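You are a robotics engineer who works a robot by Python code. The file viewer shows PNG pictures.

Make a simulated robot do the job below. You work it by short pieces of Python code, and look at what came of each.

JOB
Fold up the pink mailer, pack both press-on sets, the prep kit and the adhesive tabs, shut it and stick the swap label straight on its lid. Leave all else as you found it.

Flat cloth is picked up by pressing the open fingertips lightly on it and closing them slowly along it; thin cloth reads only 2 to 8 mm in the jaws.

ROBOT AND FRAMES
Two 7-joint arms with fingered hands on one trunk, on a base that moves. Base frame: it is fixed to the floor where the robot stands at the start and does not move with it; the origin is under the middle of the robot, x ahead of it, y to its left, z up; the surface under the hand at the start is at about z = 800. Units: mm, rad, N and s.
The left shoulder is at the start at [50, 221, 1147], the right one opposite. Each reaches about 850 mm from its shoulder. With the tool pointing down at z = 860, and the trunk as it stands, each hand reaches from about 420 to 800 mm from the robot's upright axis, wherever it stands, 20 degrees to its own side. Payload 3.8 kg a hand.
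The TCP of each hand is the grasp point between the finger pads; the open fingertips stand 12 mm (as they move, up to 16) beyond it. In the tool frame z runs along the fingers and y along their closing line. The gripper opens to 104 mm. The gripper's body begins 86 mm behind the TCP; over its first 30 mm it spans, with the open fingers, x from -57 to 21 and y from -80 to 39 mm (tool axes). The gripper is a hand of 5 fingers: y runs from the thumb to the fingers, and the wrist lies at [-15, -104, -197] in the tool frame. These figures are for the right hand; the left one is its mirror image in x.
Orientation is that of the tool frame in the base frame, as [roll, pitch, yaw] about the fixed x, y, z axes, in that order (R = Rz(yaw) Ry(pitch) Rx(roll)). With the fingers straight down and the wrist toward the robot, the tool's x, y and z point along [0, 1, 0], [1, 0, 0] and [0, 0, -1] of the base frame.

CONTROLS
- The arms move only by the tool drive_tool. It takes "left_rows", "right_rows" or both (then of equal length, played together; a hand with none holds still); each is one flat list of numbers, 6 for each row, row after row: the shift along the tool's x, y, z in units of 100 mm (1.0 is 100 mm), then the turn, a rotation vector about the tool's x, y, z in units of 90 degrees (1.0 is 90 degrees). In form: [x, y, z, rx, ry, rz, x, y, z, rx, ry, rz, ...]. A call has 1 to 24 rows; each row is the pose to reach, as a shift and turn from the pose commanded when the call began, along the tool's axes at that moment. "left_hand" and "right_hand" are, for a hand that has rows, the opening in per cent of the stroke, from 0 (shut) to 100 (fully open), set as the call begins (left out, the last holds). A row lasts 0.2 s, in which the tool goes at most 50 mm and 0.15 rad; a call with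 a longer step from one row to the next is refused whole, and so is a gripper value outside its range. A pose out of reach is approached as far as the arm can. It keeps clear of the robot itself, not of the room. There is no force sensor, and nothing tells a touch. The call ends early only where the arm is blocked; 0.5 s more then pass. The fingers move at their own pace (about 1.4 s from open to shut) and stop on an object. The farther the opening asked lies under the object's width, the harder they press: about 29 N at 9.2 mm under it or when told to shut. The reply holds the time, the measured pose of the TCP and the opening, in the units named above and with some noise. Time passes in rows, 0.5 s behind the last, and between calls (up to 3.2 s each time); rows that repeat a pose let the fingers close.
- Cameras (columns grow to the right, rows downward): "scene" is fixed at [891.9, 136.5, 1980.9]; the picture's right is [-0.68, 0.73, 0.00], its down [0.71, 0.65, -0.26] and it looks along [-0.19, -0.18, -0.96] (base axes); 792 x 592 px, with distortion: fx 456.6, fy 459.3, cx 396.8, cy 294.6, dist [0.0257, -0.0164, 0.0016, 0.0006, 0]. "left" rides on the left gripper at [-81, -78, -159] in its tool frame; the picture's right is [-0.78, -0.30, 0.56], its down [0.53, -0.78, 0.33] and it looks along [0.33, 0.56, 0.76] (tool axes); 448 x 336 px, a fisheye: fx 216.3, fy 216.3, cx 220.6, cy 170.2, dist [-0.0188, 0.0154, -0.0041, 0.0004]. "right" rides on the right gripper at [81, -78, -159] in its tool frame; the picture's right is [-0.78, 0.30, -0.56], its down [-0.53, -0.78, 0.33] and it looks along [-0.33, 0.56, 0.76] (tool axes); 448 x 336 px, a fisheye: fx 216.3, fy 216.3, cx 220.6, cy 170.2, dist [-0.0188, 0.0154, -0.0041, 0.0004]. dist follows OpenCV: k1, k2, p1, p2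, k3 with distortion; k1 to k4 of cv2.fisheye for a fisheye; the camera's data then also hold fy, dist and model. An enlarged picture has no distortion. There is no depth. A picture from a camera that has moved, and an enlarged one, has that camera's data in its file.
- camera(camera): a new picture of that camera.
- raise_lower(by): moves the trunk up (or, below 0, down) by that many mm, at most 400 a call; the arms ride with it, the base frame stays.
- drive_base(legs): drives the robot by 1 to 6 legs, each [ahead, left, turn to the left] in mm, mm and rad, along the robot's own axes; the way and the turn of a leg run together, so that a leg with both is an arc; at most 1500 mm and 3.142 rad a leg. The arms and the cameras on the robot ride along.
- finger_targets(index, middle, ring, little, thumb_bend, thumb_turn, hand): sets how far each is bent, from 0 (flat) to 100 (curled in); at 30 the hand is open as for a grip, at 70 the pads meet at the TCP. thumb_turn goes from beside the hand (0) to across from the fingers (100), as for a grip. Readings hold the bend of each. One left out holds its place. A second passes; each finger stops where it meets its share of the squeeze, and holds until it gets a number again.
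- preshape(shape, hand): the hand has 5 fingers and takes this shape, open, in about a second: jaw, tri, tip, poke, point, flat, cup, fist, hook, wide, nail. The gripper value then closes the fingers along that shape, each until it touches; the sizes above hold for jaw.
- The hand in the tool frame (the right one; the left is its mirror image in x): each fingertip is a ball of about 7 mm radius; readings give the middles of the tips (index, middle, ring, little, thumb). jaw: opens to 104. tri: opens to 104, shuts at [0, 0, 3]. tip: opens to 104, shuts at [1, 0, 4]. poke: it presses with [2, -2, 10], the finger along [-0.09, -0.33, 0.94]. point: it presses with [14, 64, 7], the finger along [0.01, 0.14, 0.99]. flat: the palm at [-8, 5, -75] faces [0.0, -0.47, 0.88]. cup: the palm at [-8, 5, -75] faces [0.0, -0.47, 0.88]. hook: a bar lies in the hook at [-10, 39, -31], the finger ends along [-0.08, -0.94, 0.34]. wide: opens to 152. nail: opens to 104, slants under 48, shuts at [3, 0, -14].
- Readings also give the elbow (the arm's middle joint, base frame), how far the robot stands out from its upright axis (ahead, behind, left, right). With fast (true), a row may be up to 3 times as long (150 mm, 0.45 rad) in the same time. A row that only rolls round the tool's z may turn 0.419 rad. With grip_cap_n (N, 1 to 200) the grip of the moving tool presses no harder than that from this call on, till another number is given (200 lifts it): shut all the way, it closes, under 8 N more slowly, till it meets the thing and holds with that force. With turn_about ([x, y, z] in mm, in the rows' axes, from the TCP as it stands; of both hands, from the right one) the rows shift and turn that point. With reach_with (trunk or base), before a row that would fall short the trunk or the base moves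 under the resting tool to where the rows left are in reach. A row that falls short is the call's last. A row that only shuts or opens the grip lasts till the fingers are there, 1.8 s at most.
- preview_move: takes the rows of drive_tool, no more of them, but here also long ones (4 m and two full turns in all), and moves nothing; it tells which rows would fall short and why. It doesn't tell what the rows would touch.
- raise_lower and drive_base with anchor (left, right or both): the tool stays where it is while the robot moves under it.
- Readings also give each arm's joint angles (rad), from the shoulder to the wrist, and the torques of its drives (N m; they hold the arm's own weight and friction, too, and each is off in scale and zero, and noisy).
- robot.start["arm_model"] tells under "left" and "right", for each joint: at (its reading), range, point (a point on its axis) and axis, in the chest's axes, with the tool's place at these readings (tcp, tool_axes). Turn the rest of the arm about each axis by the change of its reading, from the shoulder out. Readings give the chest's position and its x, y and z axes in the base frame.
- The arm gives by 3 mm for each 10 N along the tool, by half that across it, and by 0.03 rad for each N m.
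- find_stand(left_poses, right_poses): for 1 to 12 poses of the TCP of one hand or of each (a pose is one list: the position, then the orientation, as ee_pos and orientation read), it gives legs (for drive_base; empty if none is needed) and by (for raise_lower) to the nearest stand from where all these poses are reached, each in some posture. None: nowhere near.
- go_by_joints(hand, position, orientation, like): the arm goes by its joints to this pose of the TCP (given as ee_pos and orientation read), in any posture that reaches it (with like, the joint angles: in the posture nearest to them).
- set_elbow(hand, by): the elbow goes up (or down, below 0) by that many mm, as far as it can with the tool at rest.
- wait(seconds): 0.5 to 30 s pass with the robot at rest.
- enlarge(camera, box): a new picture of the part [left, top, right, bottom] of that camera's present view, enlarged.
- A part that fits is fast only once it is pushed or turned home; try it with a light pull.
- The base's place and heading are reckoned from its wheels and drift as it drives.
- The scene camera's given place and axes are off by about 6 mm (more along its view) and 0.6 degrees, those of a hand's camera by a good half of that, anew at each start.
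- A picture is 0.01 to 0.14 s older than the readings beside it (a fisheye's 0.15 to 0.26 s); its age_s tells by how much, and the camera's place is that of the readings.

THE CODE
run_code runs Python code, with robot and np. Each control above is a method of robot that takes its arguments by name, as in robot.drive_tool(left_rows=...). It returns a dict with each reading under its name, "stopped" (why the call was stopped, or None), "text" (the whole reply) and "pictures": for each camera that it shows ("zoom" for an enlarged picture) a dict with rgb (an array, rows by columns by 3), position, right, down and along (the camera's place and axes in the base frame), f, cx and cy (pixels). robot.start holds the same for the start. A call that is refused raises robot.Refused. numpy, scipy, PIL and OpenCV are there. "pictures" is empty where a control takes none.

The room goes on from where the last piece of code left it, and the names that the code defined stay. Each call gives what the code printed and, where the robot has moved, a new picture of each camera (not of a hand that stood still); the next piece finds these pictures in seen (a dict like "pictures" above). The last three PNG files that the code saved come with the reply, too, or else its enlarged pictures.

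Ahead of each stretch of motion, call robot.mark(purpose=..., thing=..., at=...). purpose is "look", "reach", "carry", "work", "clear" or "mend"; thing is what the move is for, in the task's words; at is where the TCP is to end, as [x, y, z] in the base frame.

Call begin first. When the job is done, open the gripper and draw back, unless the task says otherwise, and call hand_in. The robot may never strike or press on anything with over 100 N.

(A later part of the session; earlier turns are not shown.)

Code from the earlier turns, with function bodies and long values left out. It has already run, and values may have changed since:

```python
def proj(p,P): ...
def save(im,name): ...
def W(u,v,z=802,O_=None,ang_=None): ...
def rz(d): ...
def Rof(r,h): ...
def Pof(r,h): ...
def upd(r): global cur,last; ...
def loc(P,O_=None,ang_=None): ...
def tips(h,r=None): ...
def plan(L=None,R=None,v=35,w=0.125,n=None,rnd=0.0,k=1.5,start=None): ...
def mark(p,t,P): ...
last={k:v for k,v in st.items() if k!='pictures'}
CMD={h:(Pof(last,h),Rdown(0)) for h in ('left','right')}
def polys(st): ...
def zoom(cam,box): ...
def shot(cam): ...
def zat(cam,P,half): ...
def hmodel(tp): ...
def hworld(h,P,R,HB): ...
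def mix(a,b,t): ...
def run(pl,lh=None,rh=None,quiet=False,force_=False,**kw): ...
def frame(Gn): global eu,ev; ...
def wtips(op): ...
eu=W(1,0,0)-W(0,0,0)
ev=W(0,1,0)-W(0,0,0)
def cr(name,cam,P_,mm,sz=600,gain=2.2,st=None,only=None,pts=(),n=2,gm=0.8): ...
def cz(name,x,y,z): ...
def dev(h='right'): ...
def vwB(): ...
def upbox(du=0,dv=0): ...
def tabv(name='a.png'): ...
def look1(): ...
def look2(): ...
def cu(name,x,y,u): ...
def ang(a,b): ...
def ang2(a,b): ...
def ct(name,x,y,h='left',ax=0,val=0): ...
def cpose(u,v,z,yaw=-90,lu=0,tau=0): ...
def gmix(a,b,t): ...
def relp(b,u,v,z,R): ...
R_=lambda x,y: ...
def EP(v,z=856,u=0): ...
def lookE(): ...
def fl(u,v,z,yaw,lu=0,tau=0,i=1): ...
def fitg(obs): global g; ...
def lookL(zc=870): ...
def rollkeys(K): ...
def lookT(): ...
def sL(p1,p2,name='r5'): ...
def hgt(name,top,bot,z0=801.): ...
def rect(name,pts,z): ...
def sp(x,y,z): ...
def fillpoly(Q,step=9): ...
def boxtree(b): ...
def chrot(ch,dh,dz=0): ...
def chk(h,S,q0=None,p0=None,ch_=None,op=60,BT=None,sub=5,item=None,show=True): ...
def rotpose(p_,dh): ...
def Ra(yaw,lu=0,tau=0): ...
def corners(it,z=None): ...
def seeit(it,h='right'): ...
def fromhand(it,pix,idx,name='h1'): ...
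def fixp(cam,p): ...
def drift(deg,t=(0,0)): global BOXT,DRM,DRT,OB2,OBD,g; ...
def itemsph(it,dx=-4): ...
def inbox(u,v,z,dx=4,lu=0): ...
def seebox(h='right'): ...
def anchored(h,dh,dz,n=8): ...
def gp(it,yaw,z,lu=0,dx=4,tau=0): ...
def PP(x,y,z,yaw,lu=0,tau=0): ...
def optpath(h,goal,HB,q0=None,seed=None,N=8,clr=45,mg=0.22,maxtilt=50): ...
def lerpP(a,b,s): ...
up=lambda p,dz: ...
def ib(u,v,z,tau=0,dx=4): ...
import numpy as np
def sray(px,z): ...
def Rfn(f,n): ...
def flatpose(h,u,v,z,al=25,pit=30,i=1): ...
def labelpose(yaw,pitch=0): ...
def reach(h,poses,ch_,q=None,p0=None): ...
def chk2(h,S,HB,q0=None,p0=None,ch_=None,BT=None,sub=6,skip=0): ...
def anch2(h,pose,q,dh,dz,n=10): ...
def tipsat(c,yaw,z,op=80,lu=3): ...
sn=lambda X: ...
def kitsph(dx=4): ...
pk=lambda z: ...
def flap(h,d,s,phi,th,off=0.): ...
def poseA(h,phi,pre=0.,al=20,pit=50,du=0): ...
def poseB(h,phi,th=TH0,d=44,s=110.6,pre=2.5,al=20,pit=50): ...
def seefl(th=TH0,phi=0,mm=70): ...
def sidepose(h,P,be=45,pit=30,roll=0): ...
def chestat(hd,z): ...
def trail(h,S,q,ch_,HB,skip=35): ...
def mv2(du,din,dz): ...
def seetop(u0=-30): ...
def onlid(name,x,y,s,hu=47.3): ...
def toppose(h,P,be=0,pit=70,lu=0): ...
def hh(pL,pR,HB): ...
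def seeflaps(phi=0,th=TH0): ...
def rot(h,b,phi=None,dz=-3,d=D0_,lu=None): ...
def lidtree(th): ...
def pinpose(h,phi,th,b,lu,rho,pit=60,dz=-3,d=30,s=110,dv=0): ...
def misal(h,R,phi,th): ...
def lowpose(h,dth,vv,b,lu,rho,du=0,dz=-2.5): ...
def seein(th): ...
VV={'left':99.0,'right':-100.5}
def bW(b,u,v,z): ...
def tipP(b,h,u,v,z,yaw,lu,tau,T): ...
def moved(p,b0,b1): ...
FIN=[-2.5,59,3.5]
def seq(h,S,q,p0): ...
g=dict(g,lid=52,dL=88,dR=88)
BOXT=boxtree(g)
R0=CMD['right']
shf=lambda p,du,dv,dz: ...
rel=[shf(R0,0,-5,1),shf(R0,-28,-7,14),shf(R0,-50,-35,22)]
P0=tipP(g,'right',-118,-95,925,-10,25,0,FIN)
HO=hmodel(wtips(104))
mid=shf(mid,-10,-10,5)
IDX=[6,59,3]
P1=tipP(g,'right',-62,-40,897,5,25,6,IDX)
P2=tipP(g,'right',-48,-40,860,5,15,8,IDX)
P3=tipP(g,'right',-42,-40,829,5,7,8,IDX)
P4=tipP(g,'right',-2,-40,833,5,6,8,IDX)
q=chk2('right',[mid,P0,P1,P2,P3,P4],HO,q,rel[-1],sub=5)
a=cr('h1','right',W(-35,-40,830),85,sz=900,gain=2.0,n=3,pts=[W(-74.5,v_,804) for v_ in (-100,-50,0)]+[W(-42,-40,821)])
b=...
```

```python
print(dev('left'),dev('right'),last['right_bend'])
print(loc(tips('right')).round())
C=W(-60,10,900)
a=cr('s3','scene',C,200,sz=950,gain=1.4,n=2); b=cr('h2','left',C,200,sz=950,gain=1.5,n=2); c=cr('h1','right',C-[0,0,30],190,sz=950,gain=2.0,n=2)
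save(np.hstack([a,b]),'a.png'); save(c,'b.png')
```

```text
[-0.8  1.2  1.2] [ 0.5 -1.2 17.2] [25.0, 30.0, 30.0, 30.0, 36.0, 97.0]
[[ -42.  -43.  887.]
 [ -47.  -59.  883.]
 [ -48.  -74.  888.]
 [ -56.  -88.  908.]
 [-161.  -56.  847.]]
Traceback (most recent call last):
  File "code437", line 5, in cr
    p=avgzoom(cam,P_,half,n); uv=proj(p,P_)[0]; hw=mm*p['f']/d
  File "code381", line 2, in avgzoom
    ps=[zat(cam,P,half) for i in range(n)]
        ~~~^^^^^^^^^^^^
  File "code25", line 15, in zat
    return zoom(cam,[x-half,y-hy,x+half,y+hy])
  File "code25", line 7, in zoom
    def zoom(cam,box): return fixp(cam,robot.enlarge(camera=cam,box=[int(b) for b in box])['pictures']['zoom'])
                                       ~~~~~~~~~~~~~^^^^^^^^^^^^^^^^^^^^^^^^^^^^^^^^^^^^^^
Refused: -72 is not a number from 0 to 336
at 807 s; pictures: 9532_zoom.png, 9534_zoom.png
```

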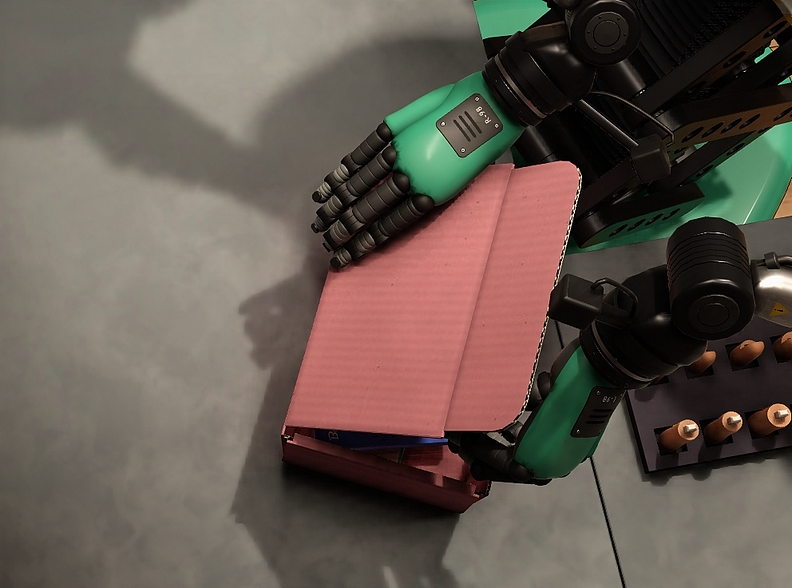

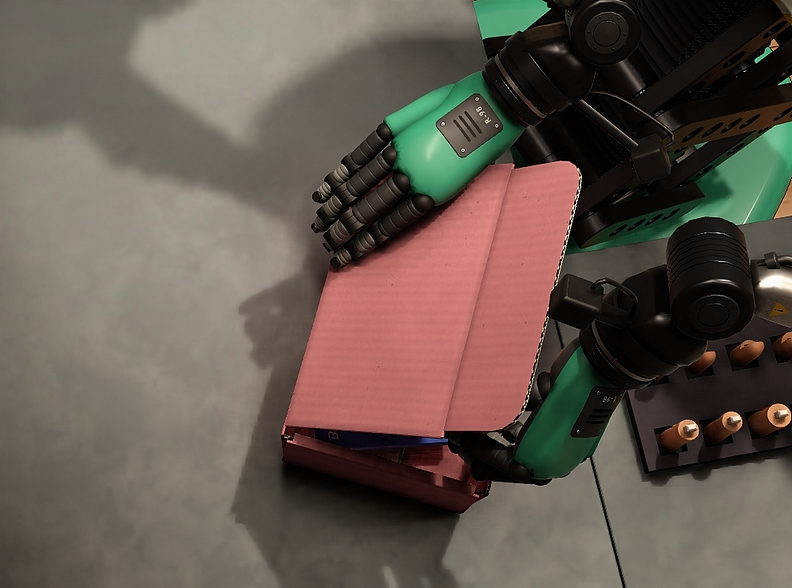

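```python
a=cr('s3','scene',C,200,sz=950,gain=1.4,n=2); b=cr('h2','left',W(-70,20,900),130,sz=950,gain=1.5,n=2); c=cr('h1','right',W(-130,30,870),130,sz=950,gain=2.0,n=2)
save(np.hstack([a,b]),'a.png'); save(c,'b.png')
```

```text
Traceback (most recent call last):
  File "code437", line 5, in cr
    p=avgzoom(cam,P_,half,n); uv=proj(p,P_)[0]; hw=mm*p['f']/d
  File "code381", line 2, in avgzoom
    ps=[zat(cam,P,half) for i in range(n)]
        ~~~^^^^^^^^^^^^
  File "code25", line 15, in zat
    return zoom(cam,[x-half,y-hy,x+half,y+hy])
  File "code25", line 7, in zoom
    def zoom(cam,box): return fixp(cam,robot.enlarge(camera=cam,box=[int(b) for b in box])['pictures']['zoom'])
                                       ~~~~~~~~~~~~~^^^^^^^^^^^^^^^^^^^^^^^^^^^^^^^^^^^^^^
Refused: -93 is not a number from 0 to 336
at 807 s; pictures: 9541_zoom.png, 9544_zoom.png, 9546_zoom.png
```

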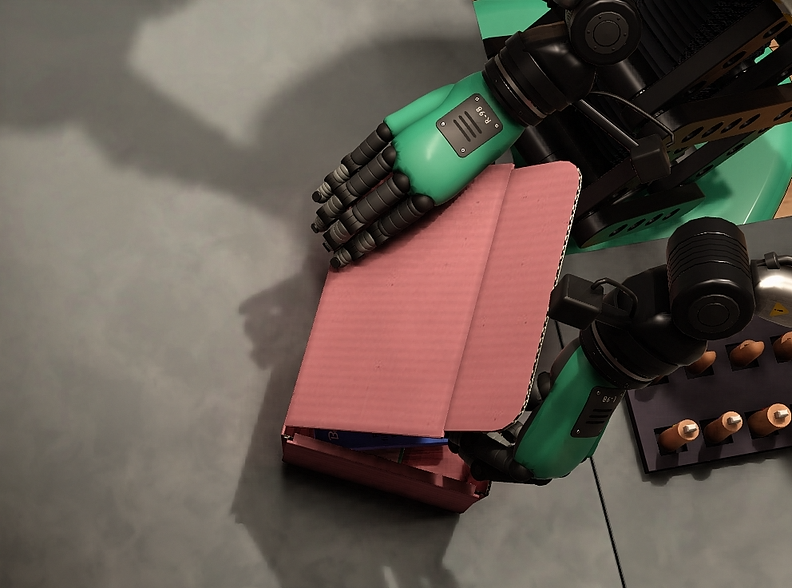

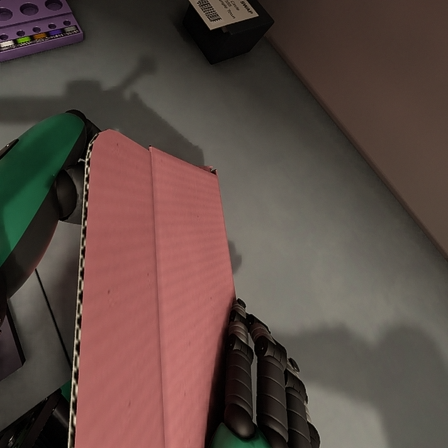

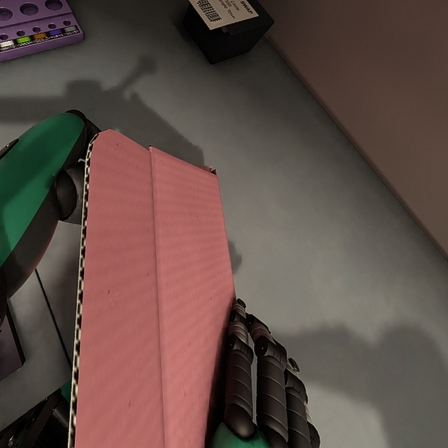

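```python
_zat=zat
def zat(cam,P,half):
    p0=shot(cam); Hh,Ww=p0['rgb'].shape[:2]; x,y=proj(p0,P)[0]; half=min(half,Hh/2-1 if cam!='scene' else Ww/2-1); hy=half*(0.75 if cam=='scene' else 1)
    x=np.clip(x,half,Ww-half); y=np.clip(y,hy,Hh-hy)
    return zoom(cam,[x-half,y-hy,x+half,y+hy])
c=cr('h1','right',W(-130,30,870),130,sz=950,gain=2.0,n=2)
save(np.hstack([a,b]),'a.png'); save(c,'b.png')
```

```text
at 807 s; pictures: a.png, b.png
```

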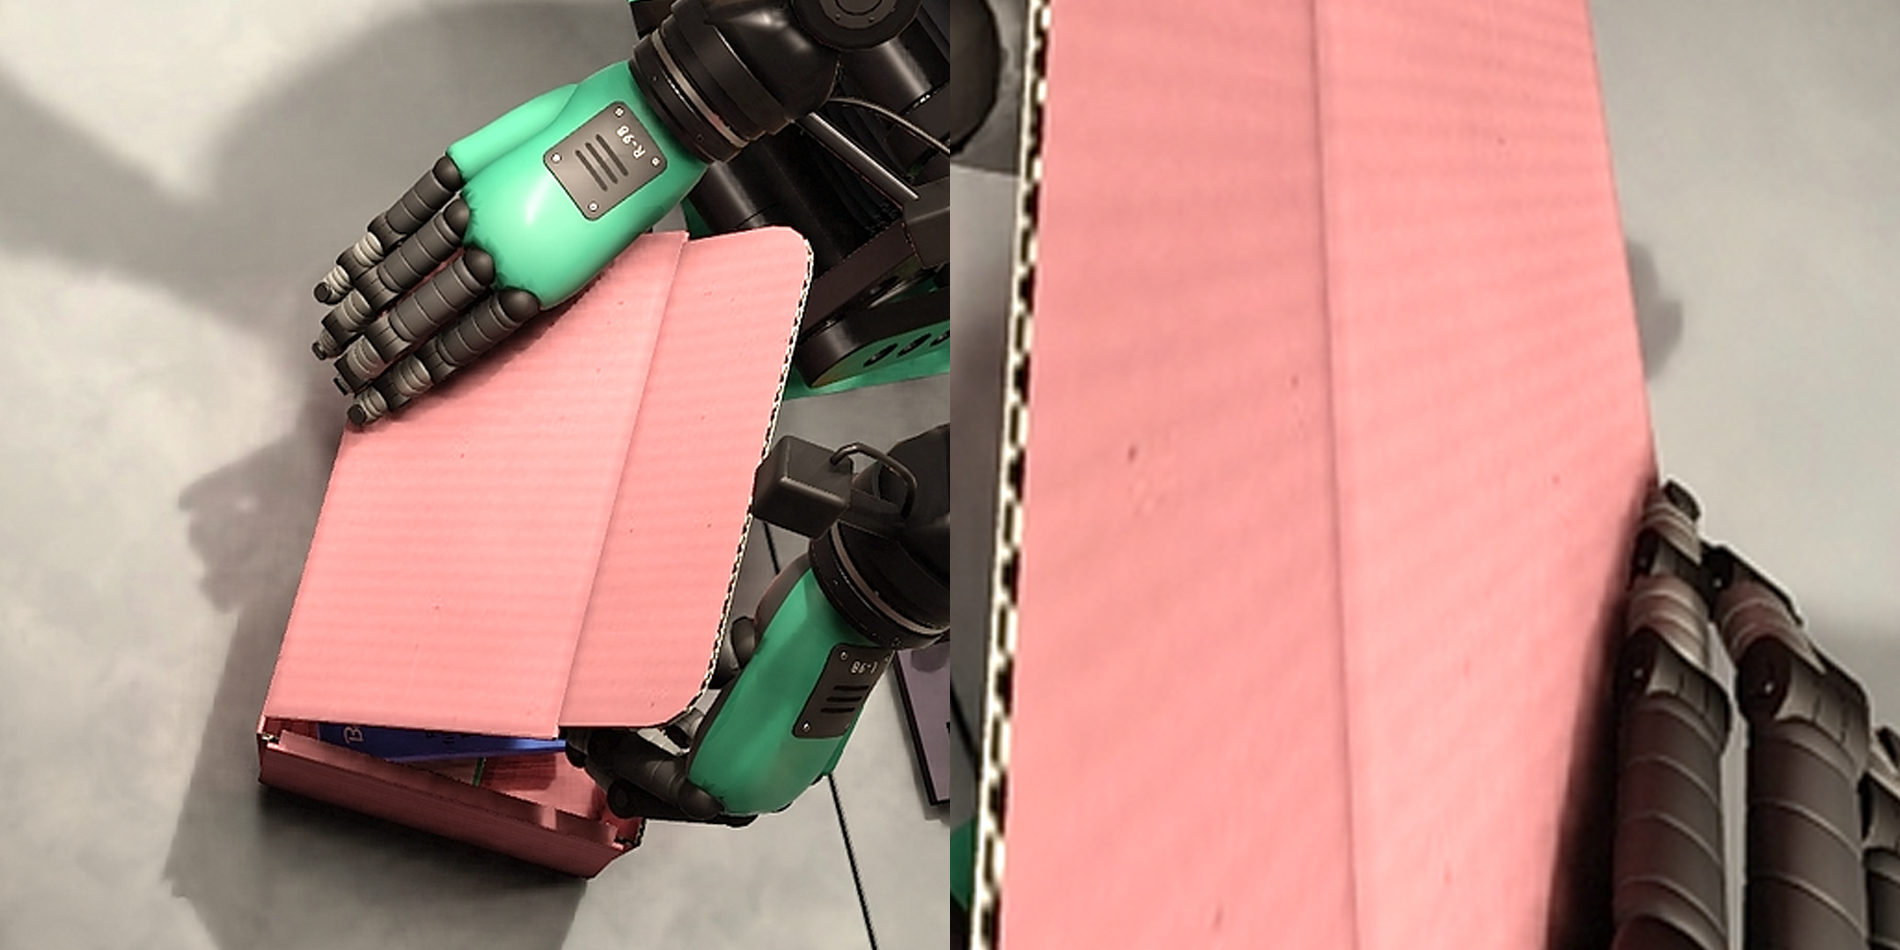

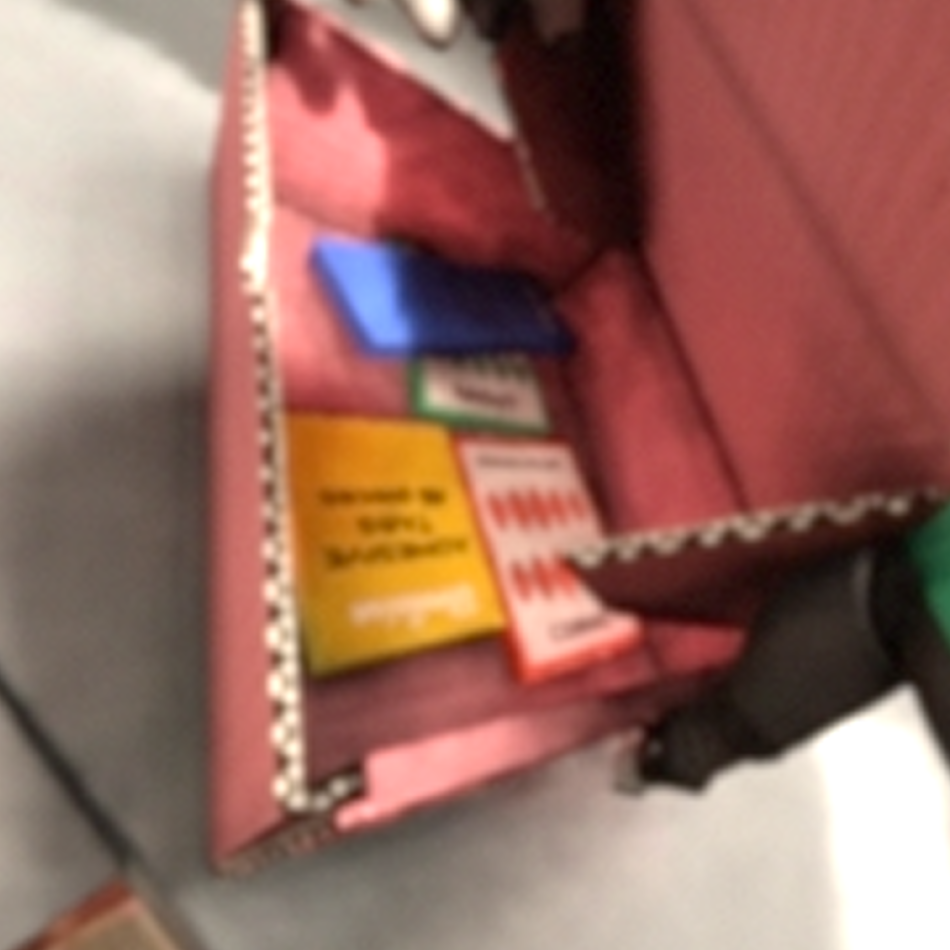

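```python
gprev=dict(g)
fitg([((82,116),cz('s3',258,737,877)),((-75.5,119.5),cz('s3',636,850,878)),((74.5,119),cz('s3',259,781,802)),((-74.5,119),cz('s3',596,877,802)),((82,-45),cz('s3',345,430,877))]); frame(g); print(g['x'],g['y'],g['th'])
print('lid R',onlid('s3',687,232,146,82),'lid L',onlid('s3',555,737,146,82))
print('R tips',loc(tips('right')).round().tolist()); print('L tips',loc(tips('left')).round().tolist())
print('ridge FR by right cam',loc(cz('h1',340,825,878)).round(),'F top R',loc(cz('h1',283,803,877)).round(),'F bot R',loc(cz('h1',218,868,802)).round())
for nm,p_,z_ in (('tabs',[(448,428),(508,625),(315,677),(287,413)],816),('coral',[(455,437),(570,438),(640,632),(522,665)],816),('kit',[(312,240),(368,348),(572,345)],827)):
    print(nm,[loc(cz('h1',x,y,z_))[:2].round().tolist() for x,y in p_])
H=hworld('right',Pof(last,'right'),Rof(last,'right'),HO); print(np.c_[loc(H[:,:3]).round(),H[:,3].round()][[4,29,30,31,32,33,34,35,36,37,44,45,46,47,48,49]].tolist())
```

```text
dth -48.41 moved [-63.2  36.6] res [ 5.7  2.2  7.9  2.  15.9]
527.6822585785286 42.46005400889496 -61.791626328499255
lid R (array([ -34.6, -113.9,  963.9]), np.float64(53.0)) lid L (array([-24.5, 106.1, 976.1]), np.float64(46.8))
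R tips [[73.0, -37.0, 887.0], [82.0, -52.0, 883.0], [93.0, -62.0, 888.0], [99.0, -77.0, 908.0], [4.0, -134.0, 847.0]]
L tips [[-23.0, 84.0, 928.0], [-35.0, 78.0, 921.0], [-50.0, 68.0, 914.0], [-67.0, 66.0, 912.0], [-21.0, 74.0, 933.0]]
ridge FR by right cam [ -80. -121.  878.] F top R [ -86. -116.  877.] F bot R [ -77. -118.  802.]
tabs [[-9.0, 0.0], [-4.0, -78.0], [-60.0, -84.0], [-59.0, -3.0]]
coral [[-7.0, -3.0], [50.0, 5.0], [54.0, -90.0], [-3.0, -92.0]]
kit [[-50.0, 65.0], [-38.0, 21.0], [61.0, 56.0]]
[[5.0, -134.0, 846.0, 8.0], [-5.0, -113.0, 953.0, 20.0], [-3.0, -117.0, 932.0, 19.0], [-1.0, -121.0, 910.0, 15.0], [1.0, -125.0, 891.0, 11.0], [3.0, -129.0, 874.0, 10.0], [4.0, -132.0, 859.0, 8.0], [18.0, -87.0, 953.0, 15.0], [3.0, -105.0, 957.0, 17.0], [-12.0, -123.0, 962.0, 19.0], [-20.0, -160.0, 987.0, 39.0], [-34.0, -175.0, 996.0, 39.0], [-47.0, -189.0, 1006.0, 39.0], [-87.0, -195.0, 1018.0, 44.0], [-49.0, -227.0, 1024.0, 44.0], [-124.0, -129.0, 987.0, 25.0]]
at 807 s; pictures: none, as the robot has not moved
```

```python
gnow=dict(g); PL=Pof(last,'left')
def about(p,deg,c,sh=np.zeros(3)): Rm=rz(deg); return (Rm@(p[0]-c)+c+sh,Rm@p[1])
Rm0=(Pof(last,'right')+[0,0,-5],Rof(last,'right'))
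print('box after',about((np.array([g['x'],g['y'],0]),np.eye(3)),42,PL)[0].round())
for tot,part in ((42,1.0),(42,0.7)):
    S=[Rm0]
    for a_ in (14,28,tot):
        c_=tips('right')[:2].mean(0); p_=about(Rm0,a_,PL); c2=about((c_,np.eye(3)),a_,PL)[0]; S.append(about(p_,-(1-part)*a_,c2))
    chk2('right',S,HO,skip=35); print([round(hh(CMD['left'],p,HO)) for p in S])
```

```text
box after [584.  21.   0.]
right e0 m0.39 s36/248 b32/53 d388 | e0 m0.32 s43/183 b17/22 d357 | e0 m0.26 s24/140 b-20/-9 d322 | e0 m0.26 s14/133 b-38/-17 d280 [ 2.06  0.23 -2.19  1.61 -2.54  0.38 -1.78] elb [ 245. -360. 1174.]
[83, 88, 97, 109]
right e0 m0.39 s36/248 b32/53 d388 | e0 m0.35 s42/199 b21/26 d357 | e0 m0.30 s28/167 b-8/-0 d321 | e0 m0.30 s16/158 b-36/-16 d283 [ 2.01  0.19 -2.1   1.65 -2.54  0.69 -1.66] elb [ 254. -347. 1163.]
[83, 84, 89, 98]
at 807 s; pictures: none, as the robot has not moved
```

```python
mark('mend','pink mailer',about(Rm0,38,PL)[0])
Rm1=(CMD['right'][0]+[0,0,15],CMD['right'][1])
r=run(plan(R=[Rm1],v=8))
print('R tips',loc(tips('right')).round().tolist())
a=cr('s3','scene',W(0,0,900),200,sz=950,gain=1.4,n=2,pts=[W(u_,v_,878) for u_ in (-75.5,75.5) for v_ in (-119.5,119.5)]); c=cr('h1','right',W(-30,-20,870),130,sz=950,gain=2.0,n=2); save(np.hstack([a,c]),'a.png')
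```

```text
L loc [-29.5  81.3 933.3] dev [-2.5  2.9  4.3] drot [-0.1 -0.1  0.7] open 0.0 q [ 1.09  1.46 -0.89  2.24  0.97 -1.17  2.21] elb [ 269.  448. 1086.]
R loc [ 40.1 -88.7 872.5] dev [2.9 0.8 8.2] drot [ 0.2 -4.1  0. ] open 94.1 q [ 2.    0.   -1.96  1.93 -2.39  1.52 -1.24] elb [ 274. -294. 1164.]
  sign clr 39 chest [20.9, -8.4, 1112.9] t 808.0 stopped None
R tips [[68.0, -38.0, 887.0], [83.0, -50.0, 889.0], [95.0, -61.0, 895.0], [100.0, -76.0, 915.0], [9.0, -131.0, 853.0]]
at 809 s; pictures: scene, right, left, a.png
```

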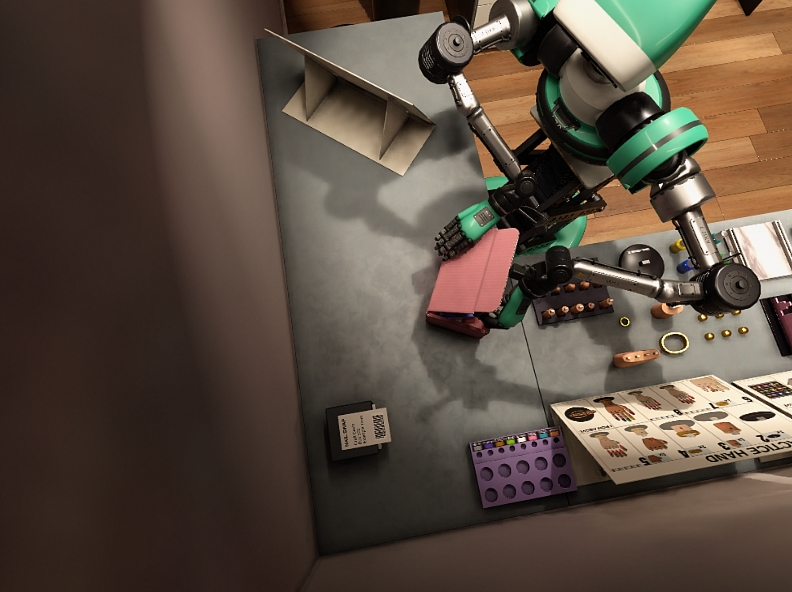

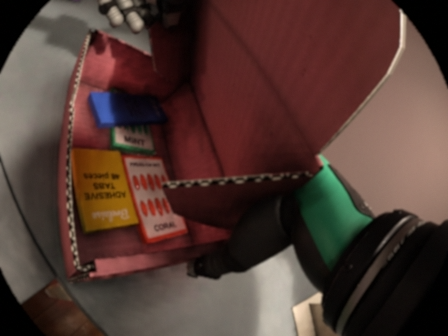

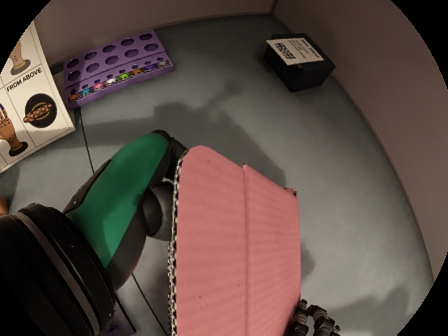

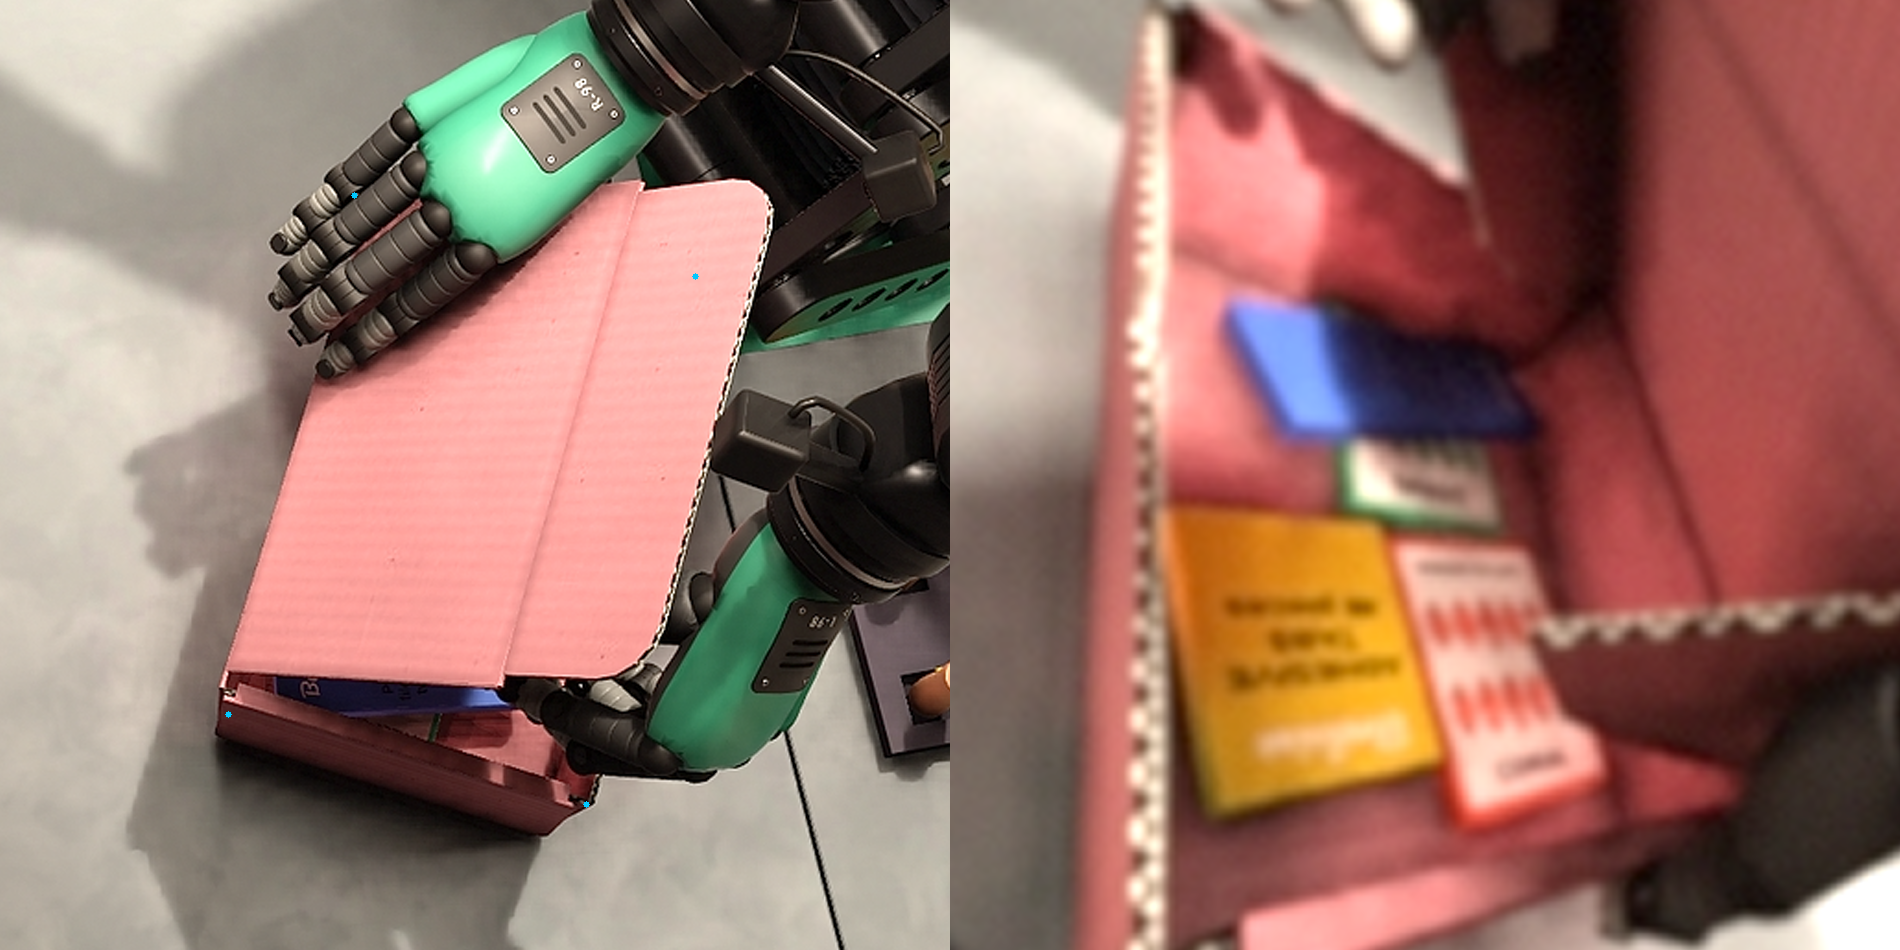

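```python
PL=Pof(last,'left')
Rm1=(Pof(last,'right')+[0,0,-3],mix(CMD['right'],(Pof(last,'right'),Rof(last,'right')),0.6)[1])
sh=np.array([-4.,10,0])
SR=[about(Rm1,a_,PL,sh*a_/38) for a_ in (3,13,26,38)]; SL=[(CMD['left'][0]+sh*a_/38+[0,0,1.5],CMD['left'][1]) for a_ in (3,13,26,38)]
chk2('right',SR,HO,skip=35)
r=run(plan(L=SL,R=SR,v=11,w=0.06))
g=dict(g,**dict(zip('xy',about((np.array([g['x'],g['y'],0]),np.eye(3)),38,PL,sh)[0][:2])),th=g['th']+38); frame(g)
print('R tips',loc(tips('right')).round().tolist())
a=cr('s3','scene',W(0,0,900),190,sz=950,gain=1.4,n=2,pts=[W(u_,v_,878) for u_ in (-75.5,75.5) for v_ in (-119.5,119.5)]); c=cr('h1','right',W(-30,-20,870),130,sz=950,gain=2.0,n=2); save(np.hstack([a,c]),'a.png')
```

```text
right e0 m0.41 s43/234 b36/48 d380 | e0 m0.38 s50/191 b14/25 d358 | e0 m0.34 s30/151 b-14/-5 d324 | e0 m0.34 s22/141 b-38/-21 d289 [ 2.05  0.24 -2.11  1.67 -2.46  0.54 -1.84] elb [ 245. -360. 1173.]
L loc [-39.1  82.3 932.8] dev [-1.4  2.7  2.3] drot [ 0.3 -0.1  0.7] open 0.0 q [ 1.08  1.51 -0.89  2.26  0.99 -1.15  2.2 ] elb [ 259.  453. 1090.]
R loc [122.8  -9.4 870.9] dev [ 3.5 -0.9  1.4] drot [ 0.8 -1.3  0.3] open 93.1 q [ 2.03  0.28 -2.09  1.7  -2.52  0.55 -1.83] elb [ 246. -368. 1167.]
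  sign clr 15 chest [22.6, -7.8, 1111.8] t 814.2 stopped None
R tips [[71.0, -41.0, 886.0], [85.0, -52.0, 887.0], [97.0, -63.0, 893.0], [102.0, -78.0, 913.0], [11.0, -133.0, 851.0]]
at 815 s; pictures: scene, right, left, a.png
```

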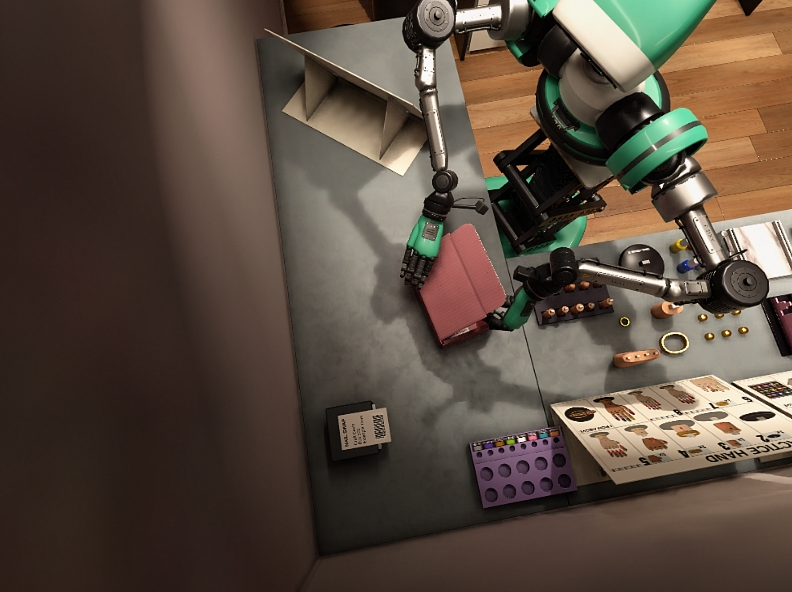

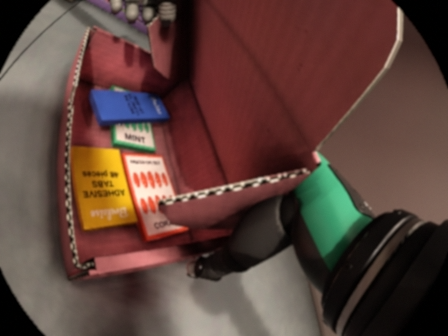

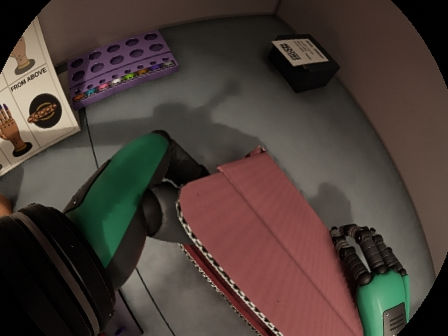

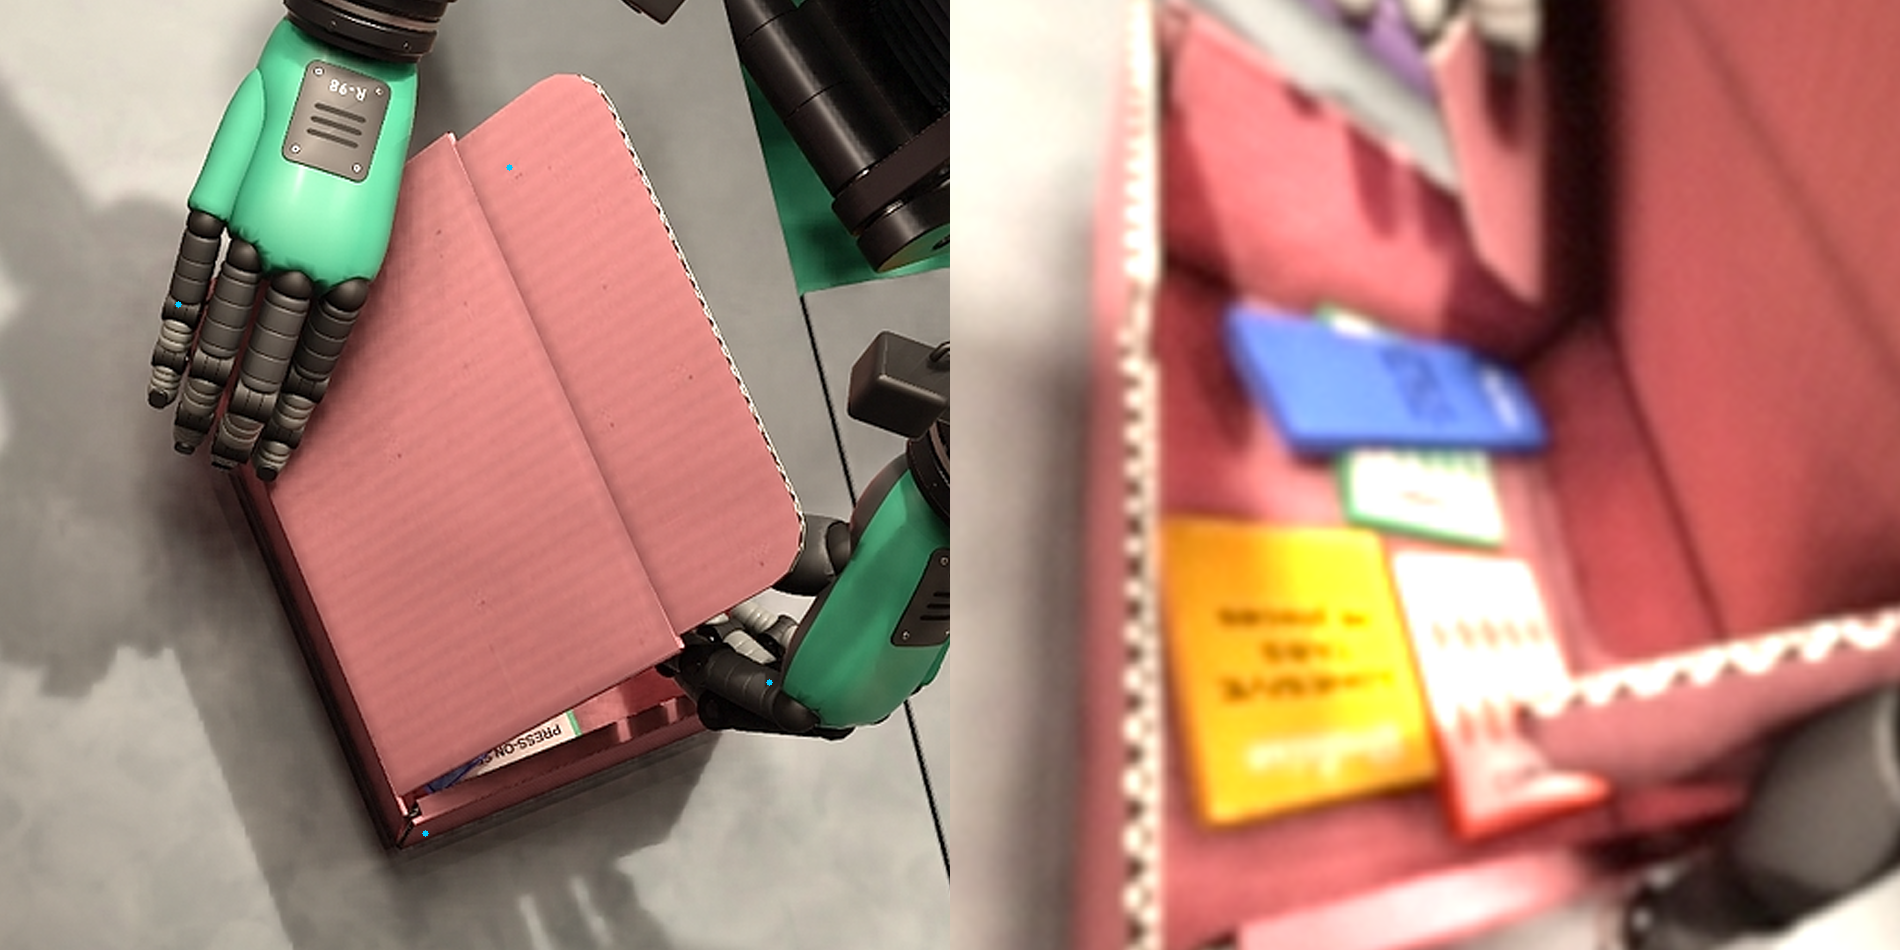

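```python
a=cr('h1','right',W(-45,-45,830),85,sz=950,gain=2.0,n=5); b=cr('h2','right',W(-30,-100,860),75,sz=950,gain=2.0,n=4); save(np.hstack([a,b]),'a.png')
print(loc(np.array(shot('right')['position'])).round())
```

```text
[-112. -126.  986.]
at 820 s; pictures: a.png
```

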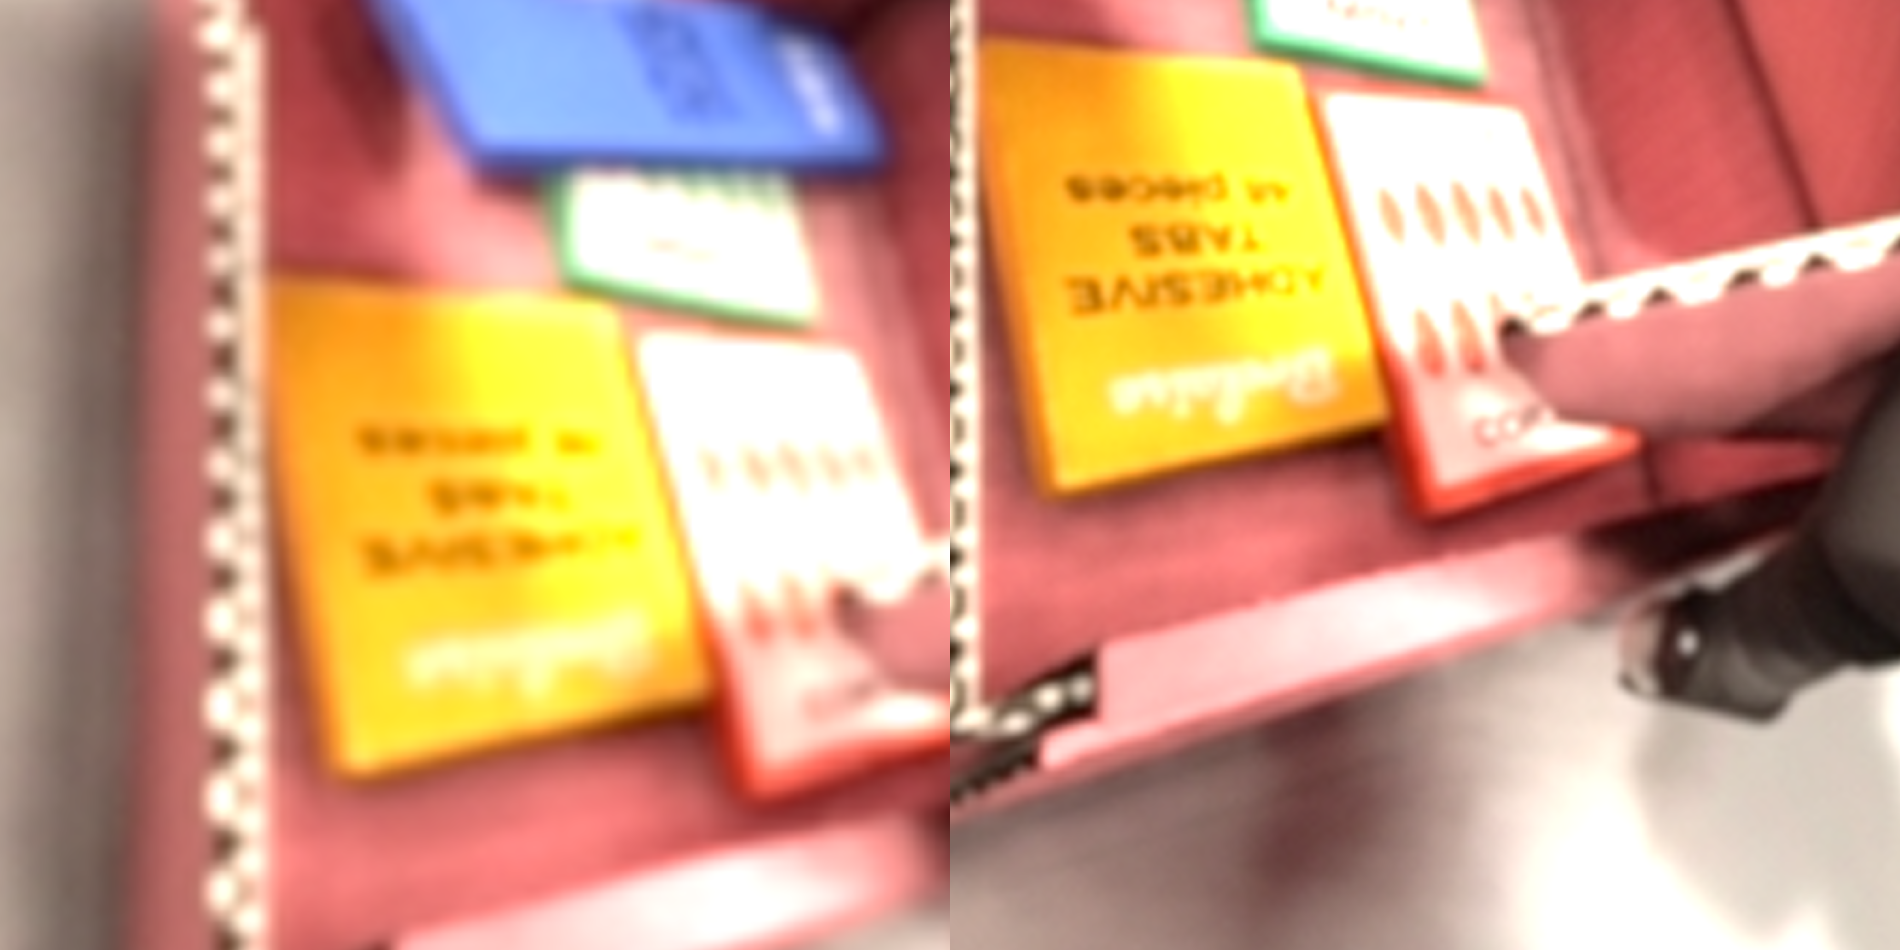

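```python
fitg([((82,116),cz('s3',399,823,877)),((75.5,119.5),cz('s3',414,823,878)),((74.5,119),cz('s3',398,850,802)),((-75.5,-119.5),cz('h2',1041-950,765,878)),((-82,-11),cz('h1',222,20,876))]); frame(g)
print('F top',[loc(cz('h1',x,y,877)).round(1).tolist() for x,y in ((222,100),(222,500),(225,900))])
print('F bottom',[loc(cz('h1',x,y,802)).round(1).tolist() for x,y in ((150,100),(140,500),(130,900))])
for nm,p_,z_ in (('tabs',[(612,300),(710,670),(345,762),(280,400)],816),('coral',[(635,330),(858,350),(760,775)],816),('kit',[(478,152),(878,148)],827)):
    print(nm,[loc(cz('h1',x,y,z_))[:2].round().tolist() for x,y in p_])
print('lid R',onlid('s3',452,134,146,82),'lid L',onlid('s3',681,648,146,82))
print('R tips',loc(tips('right')).round().tolist()); print('L tips',loc(tips('left')).round().tolist(),loc(CMD['left'][0]).round())
print('flap R corner', loc(cz('h2',1503-950,335,910)).round())
```

```text
dth -1.54 moved [-1.5 -3.6] res [1.4 0.7 0.8 1.2 1.5]
F top [[-82.1, -24.9, 877.0], [-82.5, -71.3, 877.0], [-82.6, -105.5, 877.0]]
F bottom [[-74.2, 39.9, 802.0], [-74.5, -34.7, 802.0], [-74.7, -89.7, 802.0]]
tabs [[-8.0, 6.0], [-2.0, -72.0], [-56.0, -80.0], [-62.0, -24.0]]
coral [[-5.0, -1.0], [51.0, 5.0], [4.0, -91.0]]
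kit [[-35.0, 25.0], [67.0, 65.0]]
lid R (array([ -29.8, -109. ,  970. ]), np.float64(49.9)) lid L (array([-24.1, 108.1, 976.5]), np.float64(46.5))
R tips [[73.0, -36.0, 886.0], [88.0, -46.0, 887.0], [100.0, -57.0, 893.0], [105.0, -72.0, 913.0], [16.0, -129.0, 851.0]]
L tips [[-22.0, 85.0, 929.0], [-37.0, 85.0, 924.0], [-52.0, 85.0, 918.0], [-68.0, 96.0, 915.0], [-25.0, 74.0, 937.0]] [-30.  80. 930.]
flap R corner [-47. -96. 910.]
at 820 s; pictures: none, as the robot has not moved
```

```python
P_=W(-26,106,927.5); a1=(P_,CMD['left'][1])
r=run(plan(L=[mix(CMD['left'],a1,0.5),a1],v=9))
print('L tips',loc(tips('left')).round().tolist()); print('R tips',loc(tips('right')).round().tolist(),last['right_bend'])
a=cr('s3','scene',W(0,0,900),190,sz=950,gain=1.4,n=2,pts=[W(u_,v_,878) for u_ in (-75.5,75.5) for v_ in (-119.5,119.5)]); c=cr('h1','right',W(-30,-20,900),130,sz=950,gain=1.8,n=2); save(np.hstack([a,c]),'a.png')
g=dict(g,lid=53,dL=88,dR=88); BOXT=boxtree(g)
Rm=(Pof(last,'right'),Rof(last,'right')); cB=Rm[0]+Rm[1]@[6,-27,-79]
RS=[about(Rm,y_,cB,du*eu+dv*ev+[0,0,dz]) for y_,du,dv,dz in ((-4,0,-14,3),(-14,0,-28,22),(-25,-5,-35,65))]
HE=hmodel(wtips(104)); chk2('right',RS,HE,sub=2)
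```

```text
L loc [-25.5 105.9 928.8] dev [ 0.5 -0.1  1.3] drot [0.1 0.1 0.4] open 0.0 q [ 1.06  1.54 -0.89  2.2   1.03 -1.08  2.13] elb [ 252.  458. 1098.]
R loc [ 45.7 -84.8 870.6] dev [ 1.8 -0.8  1.1] drot [ 0.3 -0.2 -0.1] open 92.9 q [ 2.04  0.26 -2.1   1.69 -2.48  0.55 -1.84] elb [ 244. -366. 1171.]
  sign clr 20 chest [23.1, -7.6, 1111.9] t 823.5 stopped None
L tips [[-20.0, 108.0, 925.0], [-33.0, 107.0, 920.0], [-48.0, 108.0, 914.0], [-64.0, 119.0, 911.0], [-25.0, 95.0, 930.0]]
R tips [[75.0, -33.0, 887.0], [88.0, -44.0, 886.0], [100.0, -55.0, 892.0], [105.0, -69.0, 912.0], [14.0, -127.0, 853.0]] [28.0, 30.0, 30.0, 30.0, 38.0, 97.0]
right e0 m0.37 s20/128 b-15/-12 d295 | e0 m0.39 s27/121 b0/3 d308 | e0 m0.48 s53/124 b26/22 d327 [ 2.18  0.31 -2.02  1.85 -2.32  1.01 -1.65] elb [ 226. -373. 1209.]
at 825 s; pictures: scene, left, a.png
```

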